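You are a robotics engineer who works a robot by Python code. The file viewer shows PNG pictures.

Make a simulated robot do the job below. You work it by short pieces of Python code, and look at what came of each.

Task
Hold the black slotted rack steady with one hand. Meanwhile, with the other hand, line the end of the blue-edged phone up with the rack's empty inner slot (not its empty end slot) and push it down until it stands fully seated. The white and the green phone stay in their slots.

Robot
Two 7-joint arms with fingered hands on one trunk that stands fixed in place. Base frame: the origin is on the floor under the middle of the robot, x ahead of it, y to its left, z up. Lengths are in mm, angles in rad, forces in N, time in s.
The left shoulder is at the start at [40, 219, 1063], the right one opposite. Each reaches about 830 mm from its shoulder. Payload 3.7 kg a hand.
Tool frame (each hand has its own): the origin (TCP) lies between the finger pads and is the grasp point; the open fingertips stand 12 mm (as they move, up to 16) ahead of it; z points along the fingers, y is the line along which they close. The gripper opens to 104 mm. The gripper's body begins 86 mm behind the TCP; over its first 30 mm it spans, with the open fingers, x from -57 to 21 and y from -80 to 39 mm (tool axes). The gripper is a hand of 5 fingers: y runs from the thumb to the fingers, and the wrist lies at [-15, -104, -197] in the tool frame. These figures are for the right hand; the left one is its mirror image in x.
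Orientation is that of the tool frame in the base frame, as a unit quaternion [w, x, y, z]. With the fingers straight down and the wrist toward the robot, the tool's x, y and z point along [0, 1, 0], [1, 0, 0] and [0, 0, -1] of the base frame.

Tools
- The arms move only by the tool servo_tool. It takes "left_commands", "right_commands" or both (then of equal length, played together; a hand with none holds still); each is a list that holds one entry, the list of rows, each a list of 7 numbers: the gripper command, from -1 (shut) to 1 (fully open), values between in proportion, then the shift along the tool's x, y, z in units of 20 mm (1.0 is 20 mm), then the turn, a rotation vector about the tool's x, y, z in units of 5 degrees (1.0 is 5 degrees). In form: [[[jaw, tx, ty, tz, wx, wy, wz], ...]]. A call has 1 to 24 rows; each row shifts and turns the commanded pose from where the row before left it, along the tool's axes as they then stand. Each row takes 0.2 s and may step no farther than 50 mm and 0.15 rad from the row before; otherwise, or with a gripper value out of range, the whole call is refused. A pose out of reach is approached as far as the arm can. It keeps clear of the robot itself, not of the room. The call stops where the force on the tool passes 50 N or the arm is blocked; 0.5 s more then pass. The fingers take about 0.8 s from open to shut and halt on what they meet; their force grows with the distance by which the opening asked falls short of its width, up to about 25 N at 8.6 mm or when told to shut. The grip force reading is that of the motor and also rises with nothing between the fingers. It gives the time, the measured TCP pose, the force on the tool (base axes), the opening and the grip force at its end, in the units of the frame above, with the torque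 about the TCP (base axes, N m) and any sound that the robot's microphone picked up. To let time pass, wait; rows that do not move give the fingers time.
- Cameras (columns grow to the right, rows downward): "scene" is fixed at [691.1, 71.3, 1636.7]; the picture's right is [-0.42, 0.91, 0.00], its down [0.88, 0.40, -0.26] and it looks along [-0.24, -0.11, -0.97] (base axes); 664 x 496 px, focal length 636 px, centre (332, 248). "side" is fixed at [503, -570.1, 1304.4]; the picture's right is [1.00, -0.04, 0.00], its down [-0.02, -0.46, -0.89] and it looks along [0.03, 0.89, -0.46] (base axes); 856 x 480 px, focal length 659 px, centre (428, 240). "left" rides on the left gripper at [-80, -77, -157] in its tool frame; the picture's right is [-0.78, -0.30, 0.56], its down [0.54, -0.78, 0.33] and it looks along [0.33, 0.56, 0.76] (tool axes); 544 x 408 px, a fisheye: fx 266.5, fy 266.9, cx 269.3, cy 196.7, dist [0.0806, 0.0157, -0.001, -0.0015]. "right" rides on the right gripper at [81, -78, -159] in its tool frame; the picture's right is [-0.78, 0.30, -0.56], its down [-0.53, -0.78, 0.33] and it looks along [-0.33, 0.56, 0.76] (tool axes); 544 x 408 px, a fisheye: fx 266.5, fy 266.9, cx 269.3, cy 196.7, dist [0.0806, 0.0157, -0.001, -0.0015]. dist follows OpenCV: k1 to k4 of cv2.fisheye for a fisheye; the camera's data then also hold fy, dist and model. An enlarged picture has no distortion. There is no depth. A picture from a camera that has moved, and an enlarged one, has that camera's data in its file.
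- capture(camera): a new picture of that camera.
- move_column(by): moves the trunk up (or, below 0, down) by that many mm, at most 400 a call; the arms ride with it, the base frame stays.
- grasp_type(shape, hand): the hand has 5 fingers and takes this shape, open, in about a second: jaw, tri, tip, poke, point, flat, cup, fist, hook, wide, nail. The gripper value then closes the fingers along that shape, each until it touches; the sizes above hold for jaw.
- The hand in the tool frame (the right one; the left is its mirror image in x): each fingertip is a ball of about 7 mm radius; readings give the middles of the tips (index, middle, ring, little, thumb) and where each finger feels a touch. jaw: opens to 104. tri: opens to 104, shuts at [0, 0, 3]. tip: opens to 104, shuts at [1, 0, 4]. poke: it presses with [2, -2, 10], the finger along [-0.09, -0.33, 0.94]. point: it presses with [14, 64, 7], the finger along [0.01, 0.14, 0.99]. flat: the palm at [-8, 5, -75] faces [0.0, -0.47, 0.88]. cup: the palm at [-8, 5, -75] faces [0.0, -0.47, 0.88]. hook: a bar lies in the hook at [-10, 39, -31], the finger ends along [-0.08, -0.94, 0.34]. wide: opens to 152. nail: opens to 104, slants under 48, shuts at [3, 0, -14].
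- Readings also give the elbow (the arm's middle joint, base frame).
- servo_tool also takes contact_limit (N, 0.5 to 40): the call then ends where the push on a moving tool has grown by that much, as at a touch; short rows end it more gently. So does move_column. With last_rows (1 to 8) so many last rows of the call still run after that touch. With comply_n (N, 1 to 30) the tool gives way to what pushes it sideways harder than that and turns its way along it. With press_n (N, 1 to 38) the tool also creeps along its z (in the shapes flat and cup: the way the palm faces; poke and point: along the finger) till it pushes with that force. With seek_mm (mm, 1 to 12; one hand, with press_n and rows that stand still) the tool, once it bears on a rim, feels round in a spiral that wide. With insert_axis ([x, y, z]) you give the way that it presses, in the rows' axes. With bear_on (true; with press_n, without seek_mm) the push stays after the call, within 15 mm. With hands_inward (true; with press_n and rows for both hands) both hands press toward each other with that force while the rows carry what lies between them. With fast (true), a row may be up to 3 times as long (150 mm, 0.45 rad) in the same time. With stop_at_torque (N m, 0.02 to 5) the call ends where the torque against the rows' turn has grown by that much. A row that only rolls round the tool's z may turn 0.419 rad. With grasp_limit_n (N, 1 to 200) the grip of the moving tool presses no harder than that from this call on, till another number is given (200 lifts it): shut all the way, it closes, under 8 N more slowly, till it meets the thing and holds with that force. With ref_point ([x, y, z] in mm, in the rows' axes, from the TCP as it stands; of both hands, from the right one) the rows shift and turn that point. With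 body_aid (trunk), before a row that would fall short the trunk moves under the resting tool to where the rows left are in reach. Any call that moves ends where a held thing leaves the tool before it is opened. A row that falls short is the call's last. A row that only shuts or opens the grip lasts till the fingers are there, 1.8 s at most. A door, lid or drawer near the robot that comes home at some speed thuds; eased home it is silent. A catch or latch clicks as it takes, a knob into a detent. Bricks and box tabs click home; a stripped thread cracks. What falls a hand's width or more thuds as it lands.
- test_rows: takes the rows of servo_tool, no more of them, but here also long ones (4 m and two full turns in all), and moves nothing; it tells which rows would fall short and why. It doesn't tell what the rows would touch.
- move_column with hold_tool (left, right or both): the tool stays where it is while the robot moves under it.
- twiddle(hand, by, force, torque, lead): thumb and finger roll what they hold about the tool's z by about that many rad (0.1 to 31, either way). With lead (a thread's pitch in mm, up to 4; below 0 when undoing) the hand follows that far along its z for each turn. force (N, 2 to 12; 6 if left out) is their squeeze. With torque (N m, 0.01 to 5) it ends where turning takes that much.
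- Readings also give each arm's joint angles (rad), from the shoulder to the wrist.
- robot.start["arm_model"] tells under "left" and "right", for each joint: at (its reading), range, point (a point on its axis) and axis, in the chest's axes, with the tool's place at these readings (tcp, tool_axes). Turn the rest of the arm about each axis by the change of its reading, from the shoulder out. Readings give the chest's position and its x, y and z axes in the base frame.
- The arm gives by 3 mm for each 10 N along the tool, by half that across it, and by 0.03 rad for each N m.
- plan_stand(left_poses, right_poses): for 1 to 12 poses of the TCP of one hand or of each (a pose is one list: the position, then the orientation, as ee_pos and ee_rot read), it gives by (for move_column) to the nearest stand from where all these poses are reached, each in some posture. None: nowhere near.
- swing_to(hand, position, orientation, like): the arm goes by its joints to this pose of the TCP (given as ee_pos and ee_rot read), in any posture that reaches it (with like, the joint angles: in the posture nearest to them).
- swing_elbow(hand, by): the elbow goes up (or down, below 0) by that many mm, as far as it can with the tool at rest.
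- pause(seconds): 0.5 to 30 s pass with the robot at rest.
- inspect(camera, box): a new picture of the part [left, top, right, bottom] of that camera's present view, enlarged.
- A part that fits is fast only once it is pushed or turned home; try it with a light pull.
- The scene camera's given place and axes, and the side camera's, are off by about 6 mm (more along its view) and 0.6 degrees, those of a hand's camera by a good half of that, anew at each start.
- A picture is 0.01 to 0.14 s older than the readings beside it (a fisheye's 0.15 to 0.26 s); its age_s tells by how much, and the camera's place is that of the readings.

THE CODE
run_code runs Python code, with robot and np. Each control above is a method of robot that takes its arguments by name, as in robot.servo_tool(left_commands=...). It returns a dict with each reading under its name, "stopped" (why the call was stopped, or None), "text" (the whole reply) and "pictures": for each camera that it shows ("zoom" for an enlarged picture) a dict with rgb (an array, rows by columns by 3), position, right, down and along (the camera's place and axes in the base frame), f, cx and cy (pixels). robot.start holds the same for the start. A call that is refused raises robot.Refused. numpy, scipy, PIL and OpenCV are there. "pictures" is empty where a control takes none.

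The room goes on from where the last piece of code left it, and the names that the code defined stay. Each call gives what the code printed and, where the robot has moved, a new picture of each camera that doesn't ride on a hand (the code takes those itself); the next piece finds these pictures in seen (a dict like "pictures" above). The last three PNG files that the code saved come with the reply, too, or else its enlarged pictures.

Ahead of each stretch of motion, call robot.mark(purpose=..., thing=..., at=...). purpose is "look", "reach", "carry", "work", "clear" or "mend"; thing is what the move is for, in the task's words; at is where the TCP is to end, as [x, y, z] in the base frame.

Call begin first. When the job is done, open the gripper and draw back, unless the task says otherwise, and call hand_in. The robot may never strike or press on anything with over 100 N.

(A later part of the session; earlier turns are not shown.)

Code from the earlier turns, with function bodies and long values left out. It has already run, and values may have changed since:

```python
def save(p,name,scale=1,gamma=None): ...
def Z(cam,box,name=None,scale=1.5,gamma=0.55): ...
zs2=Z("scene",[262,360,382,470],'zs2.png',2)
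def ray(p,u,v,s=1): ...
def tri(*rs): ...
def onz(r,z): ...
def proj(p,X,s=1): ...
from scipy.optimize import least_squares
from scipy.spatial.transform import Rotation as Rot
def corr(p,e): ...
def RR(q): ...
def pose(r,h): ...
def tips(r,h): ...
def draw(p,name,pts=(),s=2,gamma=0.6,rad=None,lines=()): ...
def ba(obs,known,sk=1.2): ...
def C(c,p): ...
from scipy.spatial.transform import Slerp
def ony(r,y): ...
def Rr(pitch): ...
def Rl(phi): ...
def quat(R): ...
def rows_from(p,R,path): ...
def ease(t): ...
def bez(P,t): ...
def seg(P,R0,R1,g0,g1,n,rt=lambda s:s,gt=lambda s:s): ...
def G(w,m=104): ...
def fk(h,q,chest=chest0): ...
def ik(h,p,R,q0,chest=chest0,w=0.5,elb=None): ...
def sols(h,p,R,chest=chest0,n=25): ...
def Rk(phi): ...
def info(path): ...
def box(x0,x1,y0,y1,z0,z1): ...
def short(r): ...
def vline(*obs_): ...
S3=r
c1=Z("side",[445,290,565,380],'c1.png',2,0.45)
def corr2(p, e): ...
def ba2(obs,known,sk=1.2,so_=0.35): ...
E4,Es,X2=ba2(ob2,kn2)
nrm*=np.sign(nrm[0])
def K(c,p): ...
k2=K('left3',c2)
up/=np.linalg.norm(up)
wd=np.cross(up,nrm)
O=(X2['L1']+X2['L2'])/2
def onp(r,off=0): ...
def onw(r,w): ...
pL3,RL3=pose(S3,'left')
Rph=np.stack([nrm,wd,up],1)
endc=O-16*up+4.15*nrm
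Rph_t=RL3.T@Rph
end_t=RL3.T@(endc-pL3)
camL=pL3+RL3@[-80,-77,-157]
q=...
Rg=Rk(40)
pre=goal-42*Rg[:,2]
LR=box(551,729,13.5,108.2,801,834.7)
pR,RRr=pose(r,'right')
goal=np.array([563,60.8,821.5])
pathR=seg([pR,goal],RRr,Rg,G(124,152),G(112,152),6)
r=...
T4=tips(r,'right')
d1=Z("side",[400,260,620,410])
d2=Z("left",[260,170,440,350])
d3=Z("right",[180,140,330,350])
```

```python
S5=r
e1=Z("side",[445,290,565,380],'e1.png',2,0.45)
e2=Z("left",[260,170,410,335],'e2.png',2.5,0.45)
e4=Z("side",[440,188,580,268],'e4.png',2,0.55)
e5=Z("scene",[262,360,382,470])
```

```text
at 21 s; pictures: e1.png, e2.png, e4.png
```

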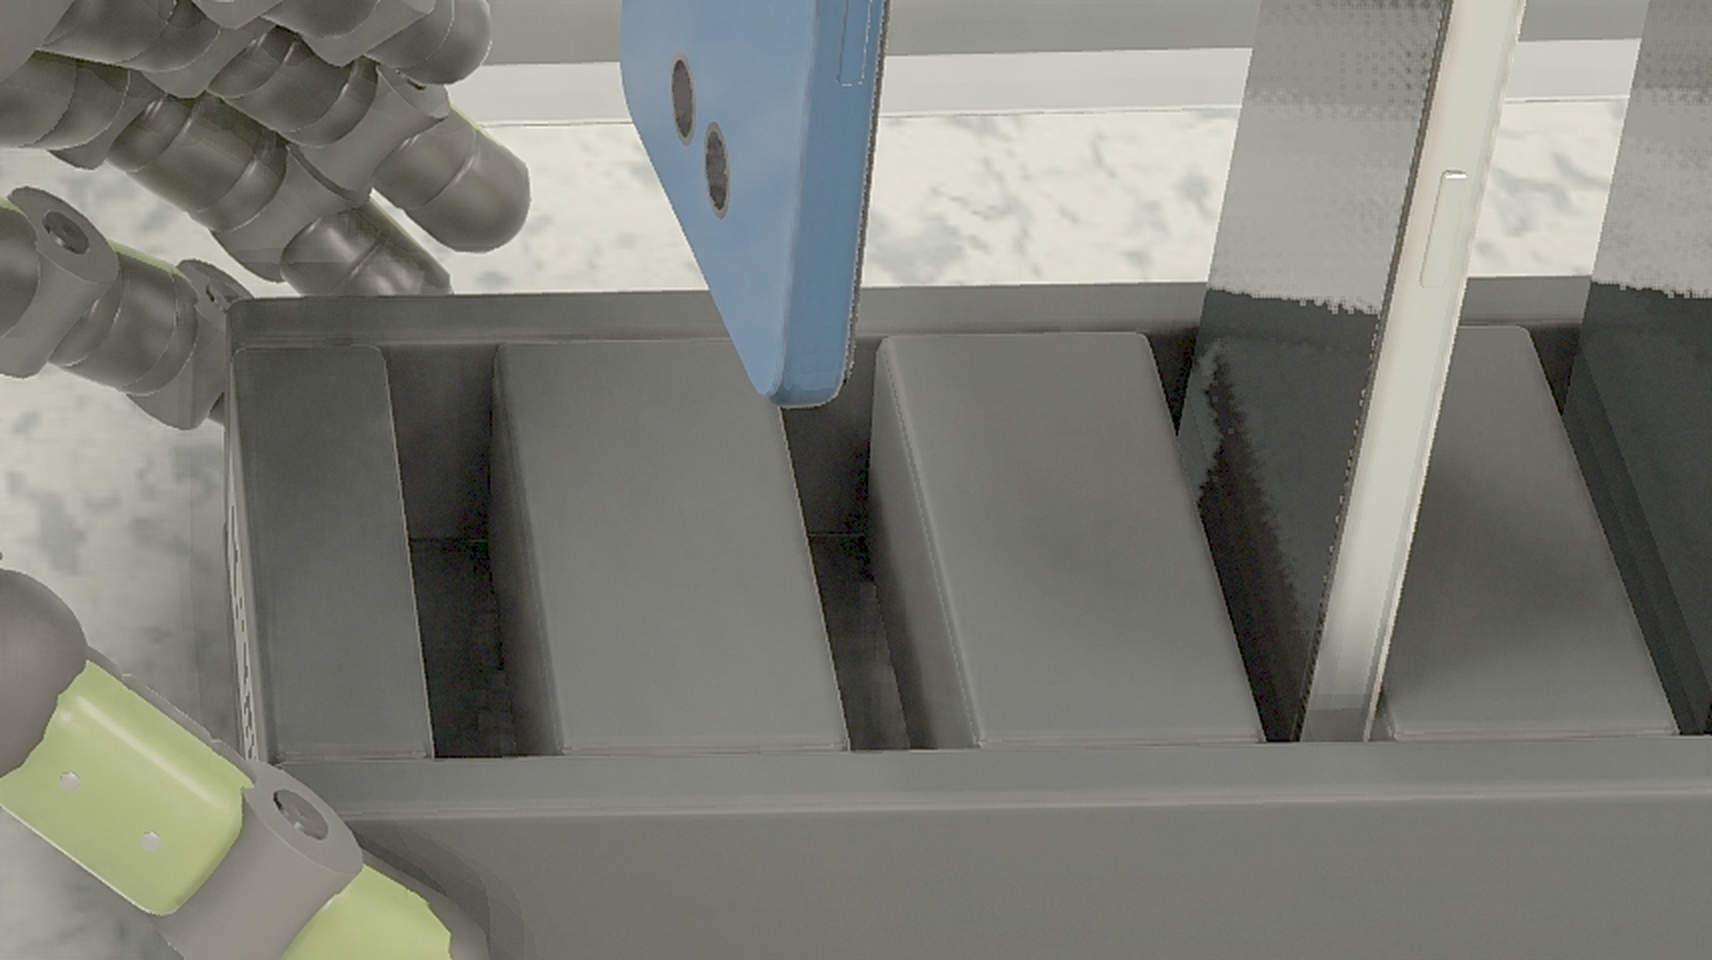

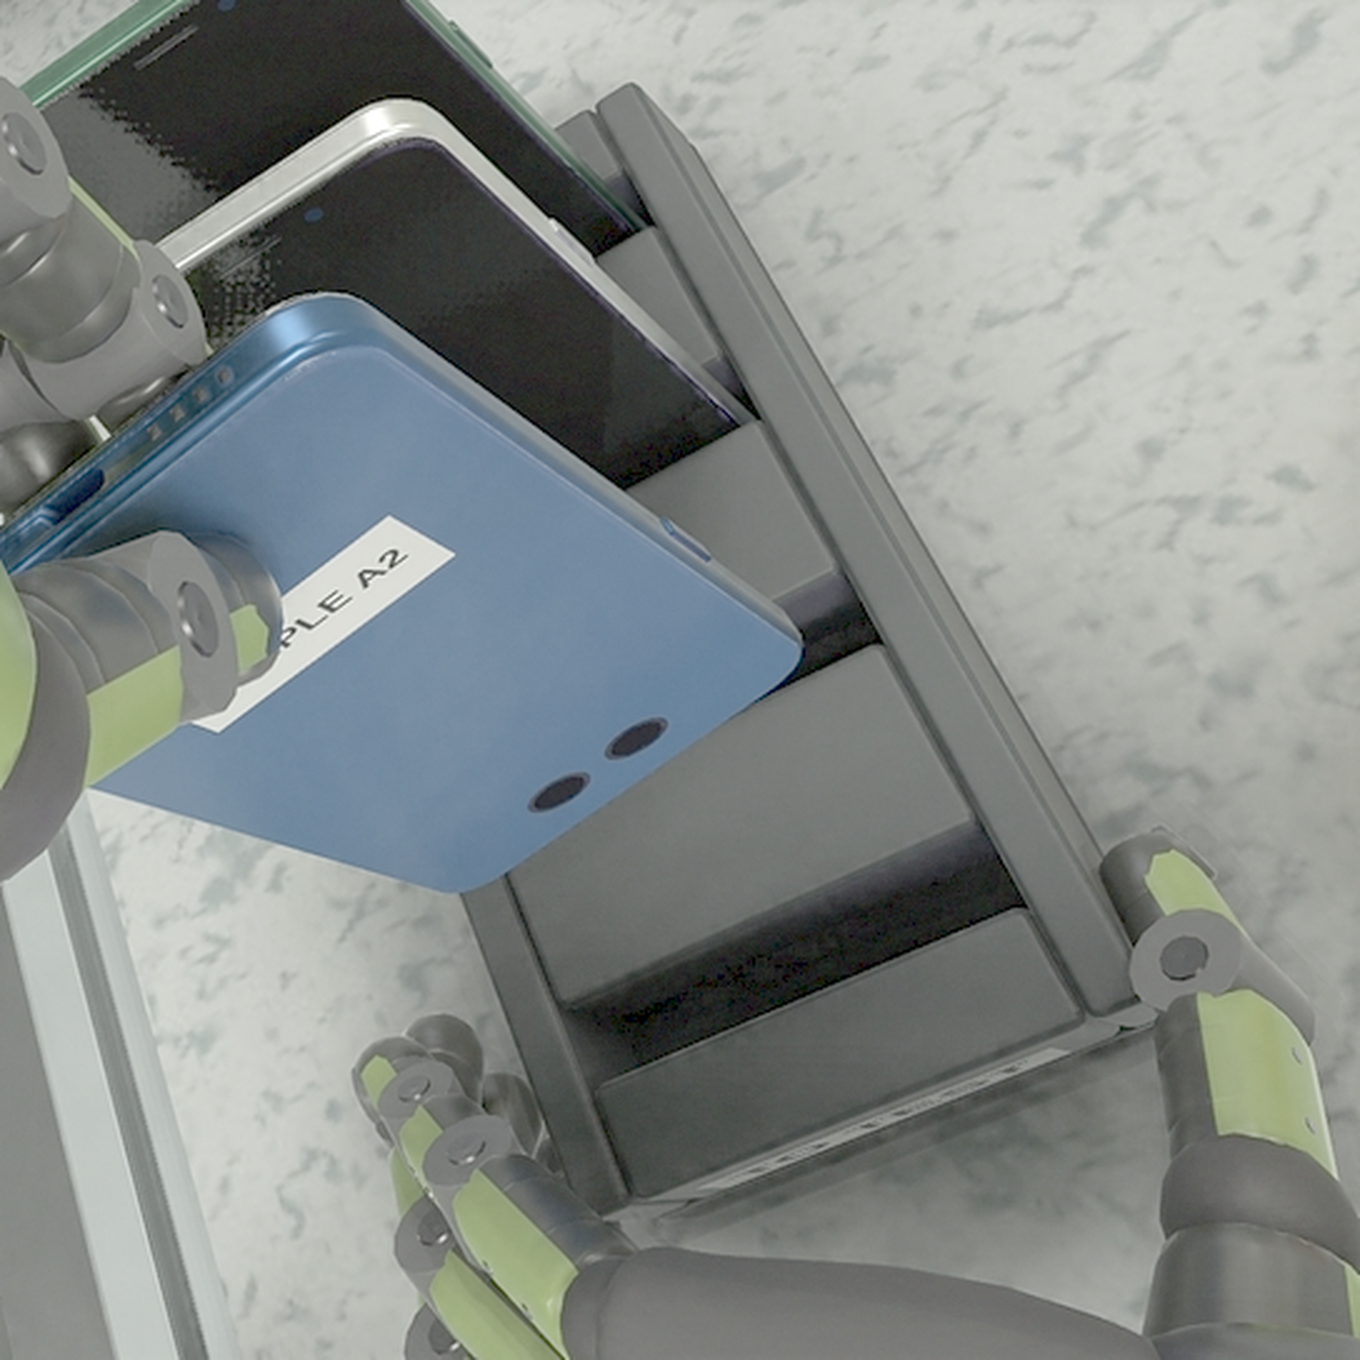

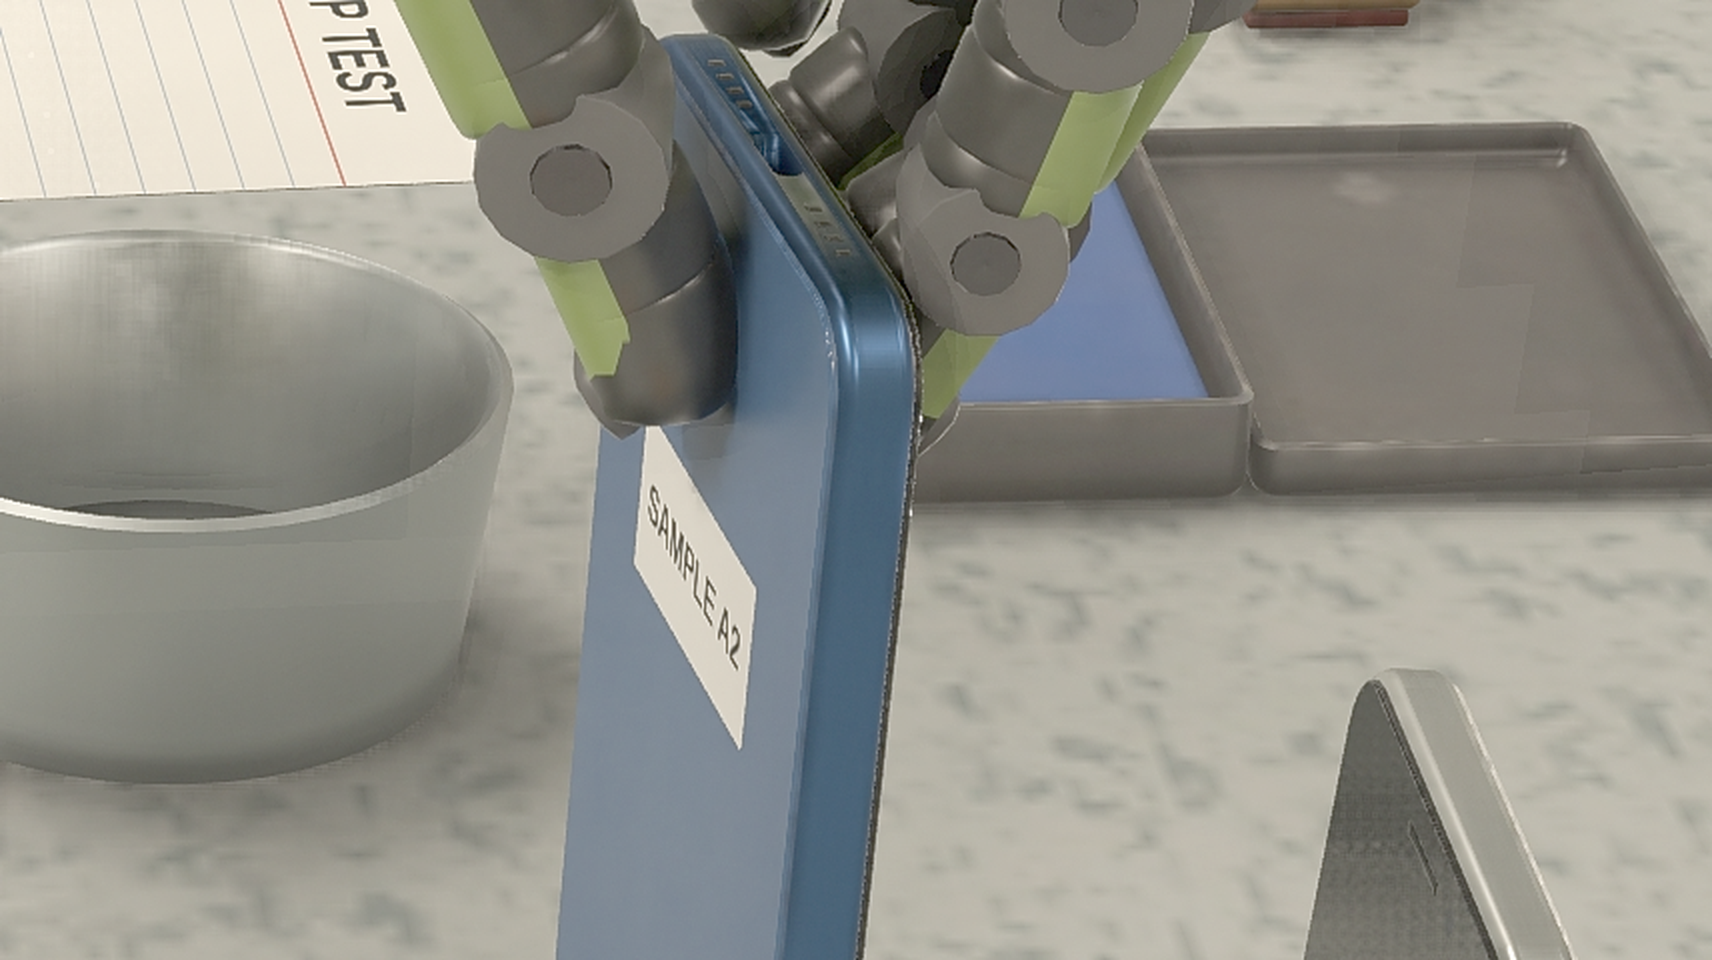

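```python
save(e5,'e5.png',2,0.55)
```

```text
at 21 s; pictures: e5.png
```

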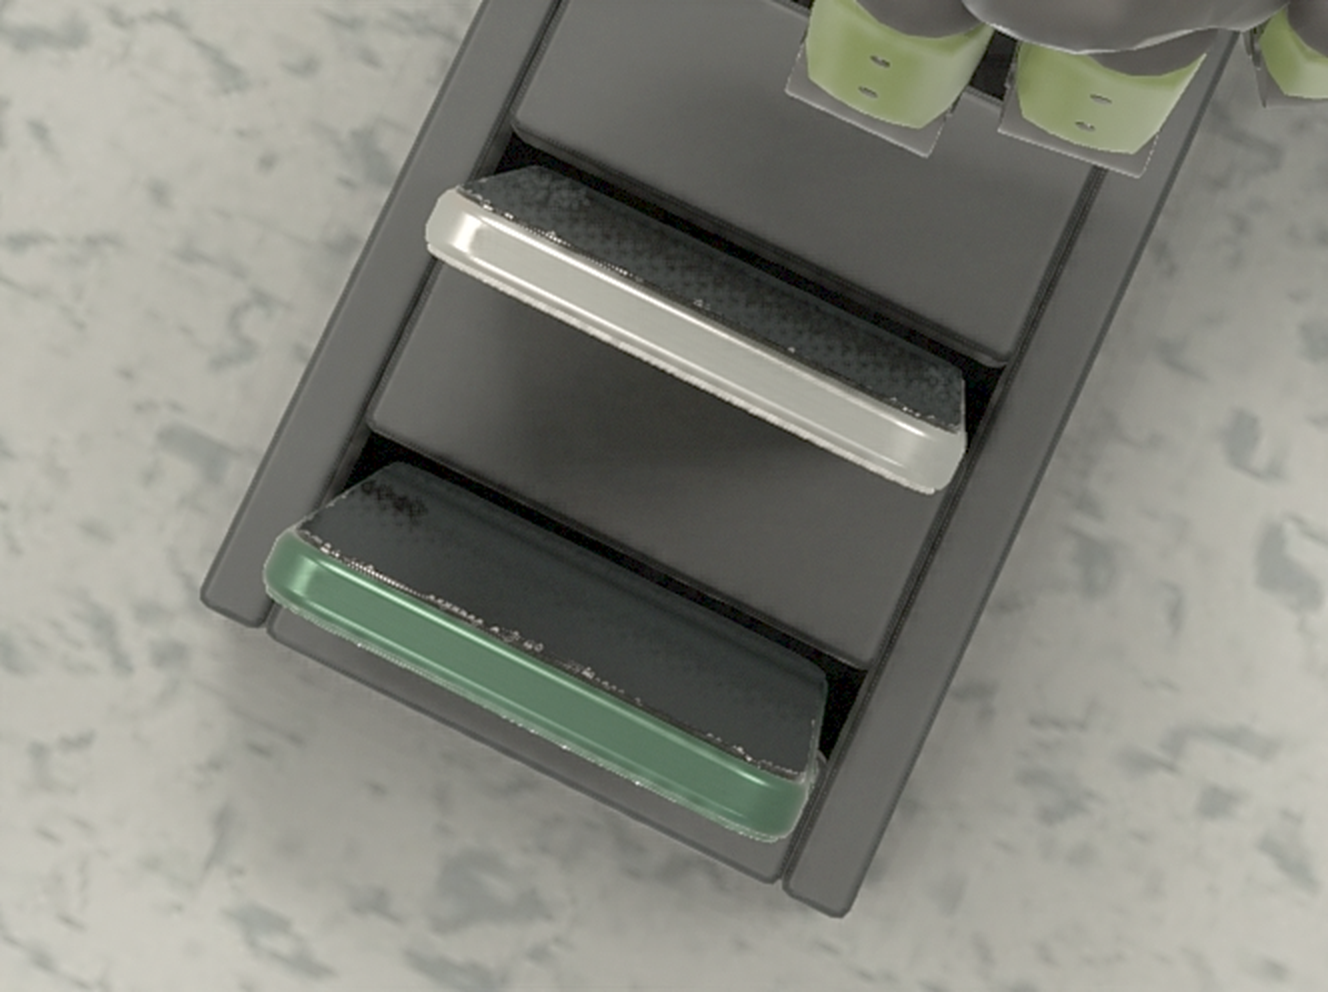

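```python
def rigid2d(a,b):
    a=np.array(a)[:,:2];b=np.array(b)[:,:2];ca,cb=a.mean(0),b.mean(0);H=(a-ca).T@(b-cb)
    th=np.arctan2(H[0,1]-H[1,0],H[0,0]+H[1,1]);R=np.array([[np.cos(th),-np.sin(th)],[np.sin(th),np.cos(th)]])
    print('rack yaw',np.degrees(th).round(2),'res',np.abs((a-ca)@R.T+cb-b).max().round(2))
    return th,(lambda X:np.r_[R@(np.array(X)[:2]-ca)+cb,X[2]])
ks=K('side',c1);kc=K('scene',zs2)
pa=[(ks,(217,313),(230,298)),(ks,(847,762),(850,751)),(ks,(431,774),(434,758)),(ks,(1262,751),(1266,742)),(ks,(868,350),(878,339)),
    (kc,(196,594),(199,603)),(kc,(848,903),(845,918)),(kc,(500,122),(511,132)),(kc,(998,350),(1005,367))]
th,mv=rigid2d([onz(ray(k,*a,2),834.5) for k,a,b in pa],[onz(ray(k,*b,2),834.5) for k,a,b in pa])
slot=mv([618.4,60.9,834.7]);print('slot',slot)
model={k:Rph.T@(X2[k]-endc) for k in('TR','BR','BL','L1','L2')}
s2n=onz(ray(k2,889,638,2.5),834.5);s1n=onz(ray(k2,1036,899,2.5),834.5);s1l=onz(ray(k2,609,1086,2.5),834.5);s3n=onz(ray(k2,763,416,2.5),834.5)
RK=dict(C=X2['C'],wcam=X2['wcam'],s2n=s2n,s1n=s1n,s1l=s1l,s3n=s3n)
def fitphone(side_obs,left_obs,rack_obs,x0,R0):
    def f(x):
        Rp=Rot.from_rotvec(x[3:6]).as_matrix()@R0;e=Es['left3']+x[6:];res=list(x[6:]/[1.5,1.5,1.5,.004,.004,.004])
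        for k,p,u,v,s in side_obs:
            o,d=ray(K('side',p),u,v,s);res+=list(np.cross(x[:3]+Rp@model[k]-o,d)/.2)
        for k,p,u,v,s in left_obs:
            o,d=ray(corr2(p,e),u,v,s);res+=list(np.cross(x[:3]+Rp@model[k]-o,d)/.2)
        for k,p,u,v,s in rack_obs:
            o,d=ray(corr2(p,e),u,v,s);res+=list(np.cross(mv(RK[k])-o,d)/.4)
        return res
    so=least_squares(f,np.r_[x0,np.zeros(9)],x_scale=[1,1,1,.01,.01,.01,1,1,1,.002,.002,.002]);x=so.x
    Rp=Rot.from_rotvec(x[3:6]).as_matrix()@R0
    print('cost',round(so.cost,1),'end',x[:3].round(1),'yaw',np.degrees(np.arctan2(Rp[1,0],Rp[0,0])).round(1),'lean x',np.degrees(Rp[0,2]).round(1),'lean y',np.degrees(Rp[1,2]).round(1),'cam',x[6:])
    return x[:3],Rp
end5,Rp5=fitphone([('L1',e1,683,99,2),('L2',e1,718,170,2),('TR',e4,756,592,2),('BR',e4,741,750,2),('BL',e4,634,564,2)],
 [('L1',e2,559,792,2.5),('L2',e2,636,737,2.5),('TR',e2,390,516,2.5),('BR',e2,456,554,2.5),('BL',e2,217,732,2.5)],
 [('C',e2,634,83,2.5),('wcam',e2,313,215,2.5),('s2n',e2,880,644,2.5),('s1n',e2,1023,907,2.5),('s1l',e2,597,1085,2.5),('s3n',e2,759,420,2.5)],endc,Rph)
pL5,RL5=pose(S5,'left');end_t=RL5.T@(end5-pL5);Rph_t=RL5.T@Rp5;print(end_t)
def Rz(a): return Rot.from_rotvec([0,0,a]).as_matrix()
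def Ry(a): return Rot.from_rotvec([0,a,0]).as_matrix()
Rt=Rz(th)@Ry(np.radians(1.0))@Rph_t.T
for h in(8,-28):
    pt=slot+[0,0,h]-Rt@end_t;q,e=ik('left',pt,Rt,np.array(S5['left_joint angles']),w=2);P=fk('left',q)[2]
    a,b=P[5][:2],P[3][:2];tt=np.clip((np.array([498,197])-a)@(b-a)/((b-a)@(b-a)),0,1)
    print(h,pt.round(1),'wrist',P[5].round(0),'post',round(np.linalg.norm(a+tt*(b-a)-[498,197])),'mid tip',(pt+Rt@[10,8,4]).round(0),'mid DIP outer',(pt+Rt@[12,31,-6]).round(0),'PIP outer',(pt+Rt@[14,46,-34]).round(0),'ring PIP outer',(pt+Rt@[36,40,-36]).round(0))
```

```text
rack yaw -0.71 res 0.36
slot [619.563  62.974 834.7  ]
cost 3.6 end [602.3  62.  872.3] yaw 7.7 lean x 1.8 lean y -0.4 cam [ 0.479  0.101 -0.846  0.001 -0.001 -0.001]
[  3.38   -8.614 128.021]
8 [621.3  60.5 971. ] wrist [ 511.   94. 1162.] post 53 mid tip [631.  69. 967.] mid DIP outer [653.  68. 978.] PIP outer [ 667.   68. 1007.] ring PIP outer [ 664.   91. 1009.]
-28 [621.3  60.5 935. ] wrist [ 511.   94. 1126.] post 53 mid tip [631.  69. 931.] mid DIP outer [653.  68. 942.] PIP outer [667.  68. 971.] ring PIP outer [664.  91. 973.]
at 21 s; pictures: none, as the robot has not moved
```

```python
f1=Z("scene",[400,90,664,290]);k=K('scene',f1)
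P=fk('left',np.array(S5['left_joint angles']))[2];print(P[[3,4,5,6]].round(0))
a,b=P[5],P[3];u=(b-a)/np.linalg.norm(b-a);nh=np.cross(u,[0,0,1]);nh/=np.linalg.norm(nh);nv=np.cross(nh,u);print(nh,nv)
L=[[a,b],[[499,197,1050],[499,197,1230]]]+[[a+nh*w+nv*v,b+nh*w+nv*v] for w,v in[(30,30),(30,-30),(-30,30)]]
draw(k,'f1.png',[[499,197,z] for z in(1100,1150,1200)],2,lines=L)
for lean in(1,0,-1,-2):
    Rt=Rz(th)@Ry(np.radians(lean))@Rph_t.T
    for h in(8,-28):
        pt=slot+[0,0,h]-Rt@end_t;q,e=ik('left',pt,Rt,np.array(S5['left_joint angles']),w=2);P=fk('left',q)[2]
        a,b=P[5][:2],P[3][:2];tt=np.clip((np.array([498,197])-a)@(b-a)/((b-a)@(b-a)),0,1)
        print(lean,h,P[3].round(0),round(np.linalg.norm(a+tt*(b-a)-[498,197])))
```

```text
[[ 348.  298. 1071.]
 [ 406.  232. 1110.]
 [ 491.   74. 1195.]
 [ 526.   74. 1153.]]
[ 0.842  0.539 -0.   ] [-0.227  0.355  0.907]
1 8 [ 345.  308. 1050.] 53
1 -28 [ 342.  314. 1031.] 53
0 8 [ 344.  312. 1049.] 56
0 -28 [ 340.  317. 1030.] 56
-1 8 [ 342.  315. 1047.] 59
-1 -28 [ 339.  321. 1028.] 58
-2 8 [ 341.  319. 1046.] 61
-2 -28 [ 338.  324. 1026.] 61
at 21 s; pictures: f1.png
```

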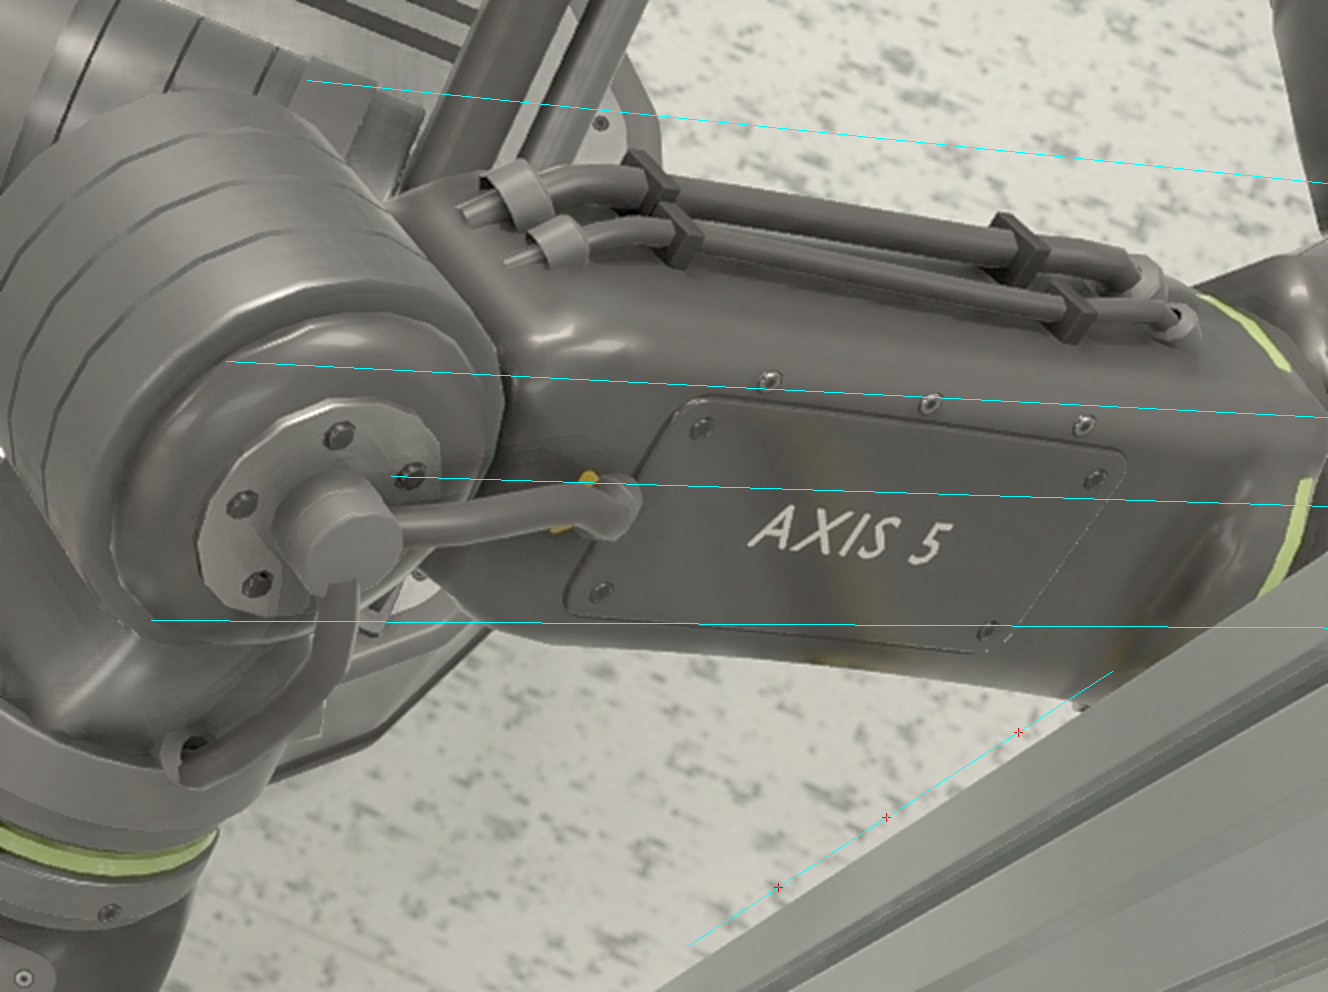

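```python
Rt=Rz(th)@Rph_t.T
tgt=slot+[0,0,7]
sl=Slerp([0,1],Rot.from_matrix([RL5,Rt]));path=[]
for i in range(1,8):
    s=ease(i/7);Rq=sl(min(1,s*1.15)).as_matrix();e_=bez([end5,[tgt[0],tgt[1],866],tgt],s)
    path.append((e_-Rq@end_t,Rq,-1))
rows=rows_from(pL5,RL5,path);print(np.abs(rows).max(0))
t=robot.test_rows(left_commands=[rows])['text'];print(t)
if t.startswith('every'):
    robot.mark(purpose="carry",thing="blue-edged phone",at=[float(x) for x in path[-1][0].round(1)])
    r=robot.servo_tool(left_commands=[rows],contact_limit=4);print(r['text']);S6=r
    g1=Z("side",[460,300,580,390],'g1.png',2,0.45)
    g2=Z("left",[260,170,410,335],'g2.png',2.5,0.45)
    g4=Z("side",[455,210,595,290],'g4.png',2,0.55)
```

```text
[1.    0.027 0.163 0.314 0.072 0.035 0.343]
every row is in reach
left fingertips at the last pose, as now bent (base frame): [[627.0, 53.0, 967.0], [629.0, 70.0, 967.0], [629.0, 88.0, 971.0], [631.0, 104.0, 982.0], [611.0, 62.0, 968.0]]
time_s: 22.8
left_ee_pos: [619.8, 62.1, 970.4]
left_ee_rot: [0.029, 0.756, 0.654, 0.018]
left_ft_force: [0.5, -0.2, -1.5]
left_ft_torque: [-0.03, 0.03, 0.01]
left_grip_width: 2.2
left_finger_force: 25.2
left_shape: jaw
left_fingertips: [[-7.4, 9.3, 3.4], [10.2, 7.8, 4.1], [27.5, 5.9, -0.1], [43.3, 5.6, -12.0], [-1.0, -9.0, 3.4]]
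left_touch: [[-6.9, 5.2, 3.7], [8.5, 3.8, 3.7], [26.8, 1.6, 0.3], -, [0.9, -4.3, 2.9]]
left_joint angles: [1.491, 0.358, -1.115, 1.419, 0.901, -1.478, 0.784]
left_elbow: [340.9, 311.6, 1048.8]
right_ee_pos: [562.1, 60.7, 821.6]
right_ee_rot: [0.424, 0.0, 0.906, 0.002]
right_ft_force: [-0.9, 1.6, 1.1]
right_ft_torque: [0.01, -0.01, -0.07]
right_grip_width: 90.7
right_finger_force: 16.1
right_shape: wide
right_fingertips: [[5.3, 56.0, 2.9], [-10.8, 56.3, 3.4], [-28.1, 48.3, 1.4], [-41.4, 49.5, -14.7], [-0.1, -51.5, 3.3]]
right_touch: [[6.4, 51.1, -8.6], [-11.0, 51.1, 3.5], -, -, [-0.8, -45.2, -15.9]]
right_joint angles: [1.611, 0.342, -1.957, 1.717, -2.744, 0.555, -2.822]
right_elbow: [347.9, -309.0, 1068.7]
left joints allow a turn about the tool's z of: [1.571, -1.571]
trunk travel left (down, up): [-300.0, 171.0]
chest position: [1.6, 0.4, 1063.3]
chest axes: [[1.0, 0.0, -0.0025], [0.0, 1.0, -0.0004], [0.0025, 0.0004, 1.0]]
at 23 s; pictures: scene, side, g1.png, g2.png, g4.png
```

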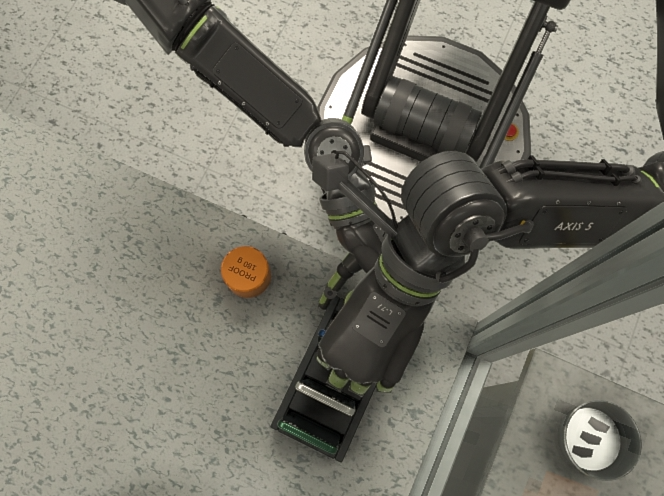

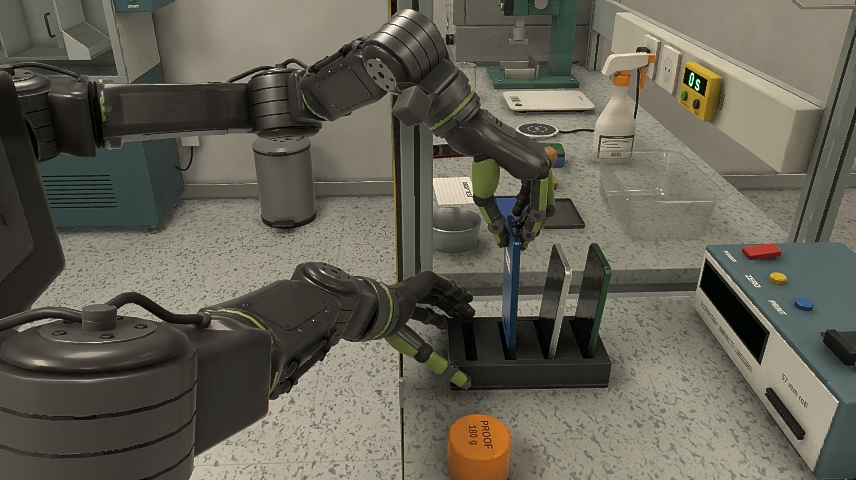

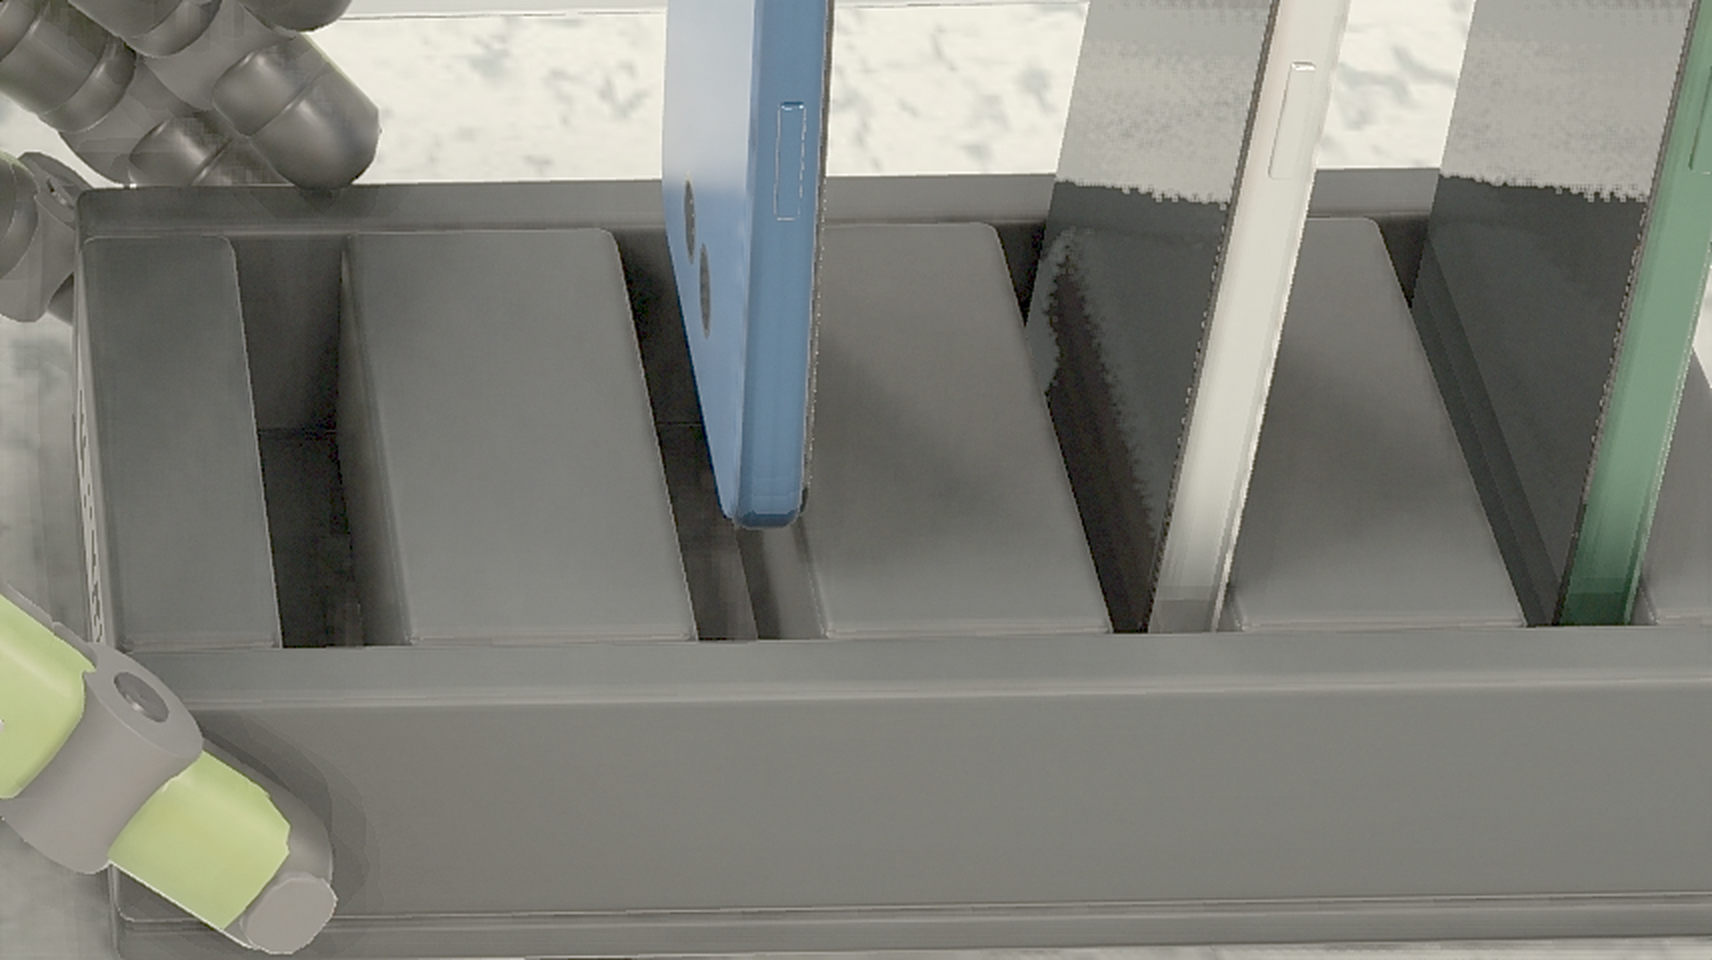

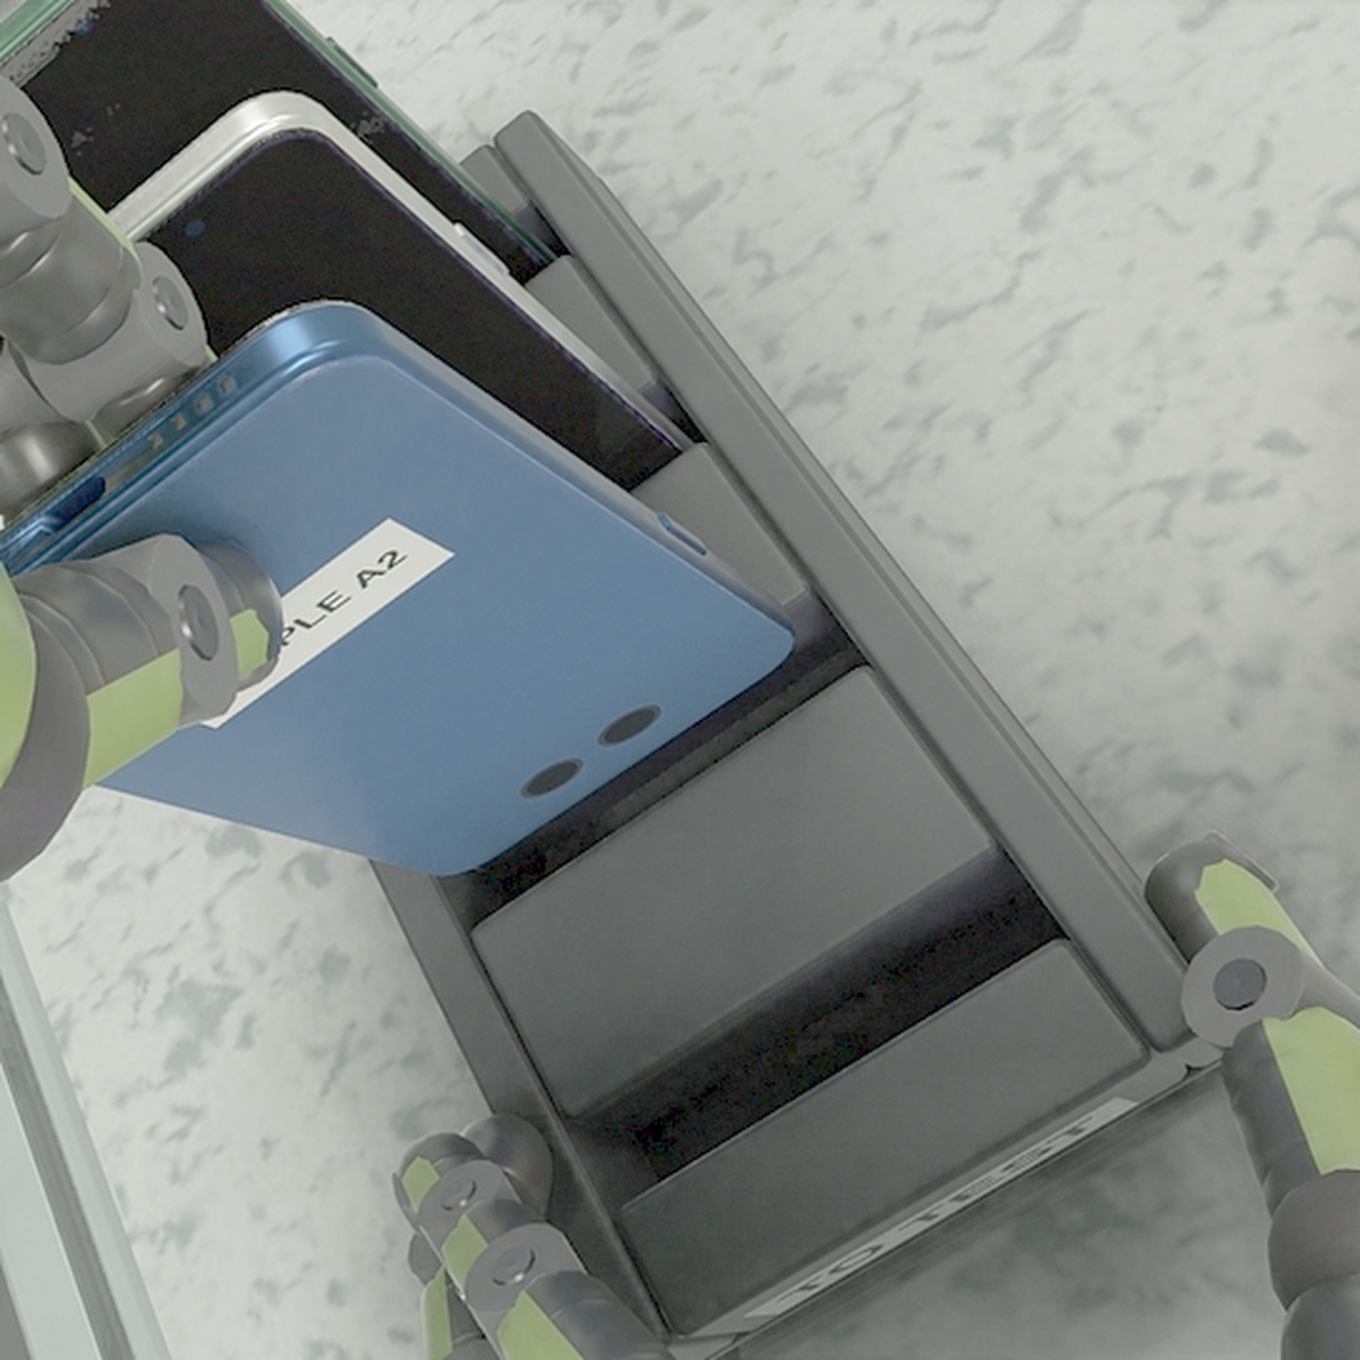

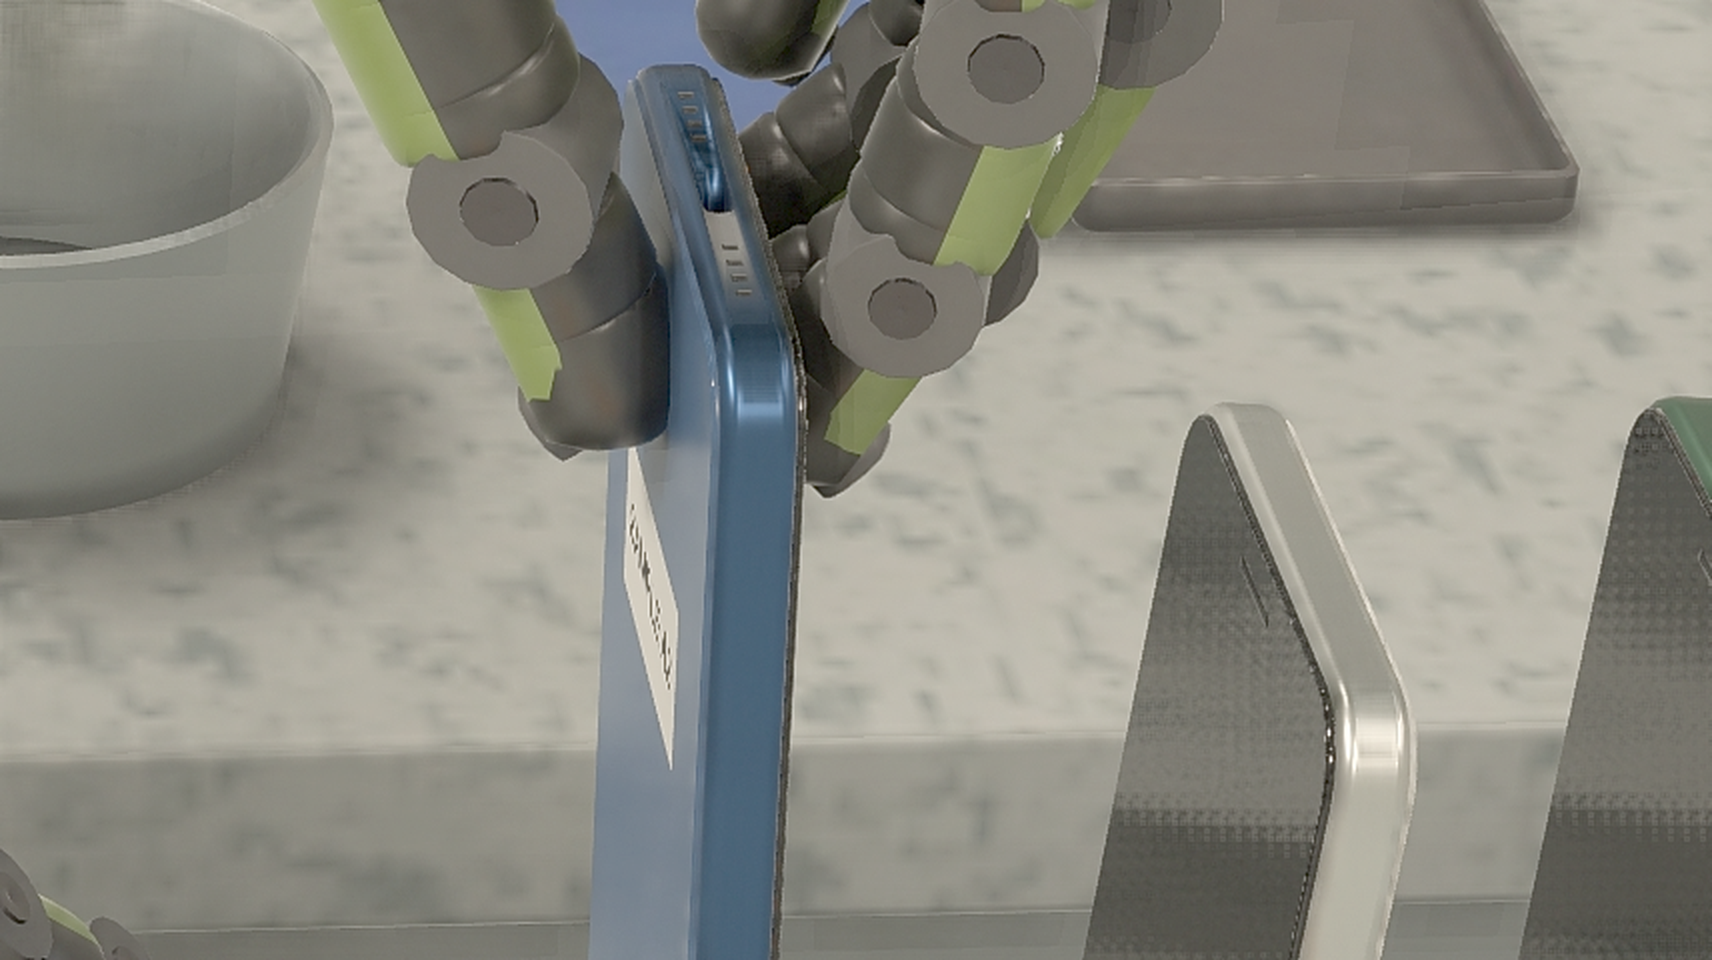

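```python
g5=Z("scene",[262,360,382,470]);kg=K('side',g1)
pa2=[(ks,kg,(217,313),(77,189)),(ks,kg,(847,762),(696,640)),(ks,kg,(431,774),(281,648)),(ks,kg,(1262,751),(1114,632)),(ks,kg,(1137,342),(997,224)),(ks,kg,(373,362),(232,238))]
th,mv=rigid2d([onz(ray(k,*a,2),834.5) for k,k_,a,b in pa2],[onz(ray(k_,*b,2),834.5) for k,k_,a,b in pa2])
slot=mv([618.4,60.9,834.7]);print('slot',slot)
end6,Rp6=fitphone([('L1',g1,689,219,2),('L2',g1,705,290,2),('TR',g4,678,612,2),('BR',g4,672,770,2),('BL',g4,624,580,2)],
 [('L1',g2,552,778,2.5),('L2',g2,629,725,2.5),('TR',g2,389,518,2.5),('BR',g2,455,554,2.5),('BL',g2,216,728,2.5)],
 [('C',g2,532,109,2.5),('wcam',g2,195,228,2.5),('s2n',g2,865,662,2.5),('s1n',g2,1062,937,2.5),('s1l',g2,621,1213,2.5),('s3n',g2,705,442,2.5)],slot,Rz(th))
pL6,RL6=pose(S6,'left');print(RL6.T@(end6-pL6))
def phone_lines(e,Rp):
    return [[e+Rp@np.array(v) for v in L] for L in box(-4.15,4.15,-33.5,33.5,0,142)]
def slot_lines():
    return [[mv(v) for v in box(612.2,624.6,23.2,98.5,806.7,834.7)[0]]]
draw(kg,'g1o.png',[],2,0.45,lines=phone_lines(end6,Rp6)+slot_lines())
```

```text
rack yaw -0.78 res 0.22
slot [620.397  63.421 834.7  ]
cost 5.4 end [621.7  63.1 841.4] yaw -1.5 lean x -1.0 lean y 0.4 cam [-0.76   0.337 -0.638 -0.    -0.002 -0.001]
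[  2.609  -6.9   128.763]
at 23 s; pictures: g1o.png
```

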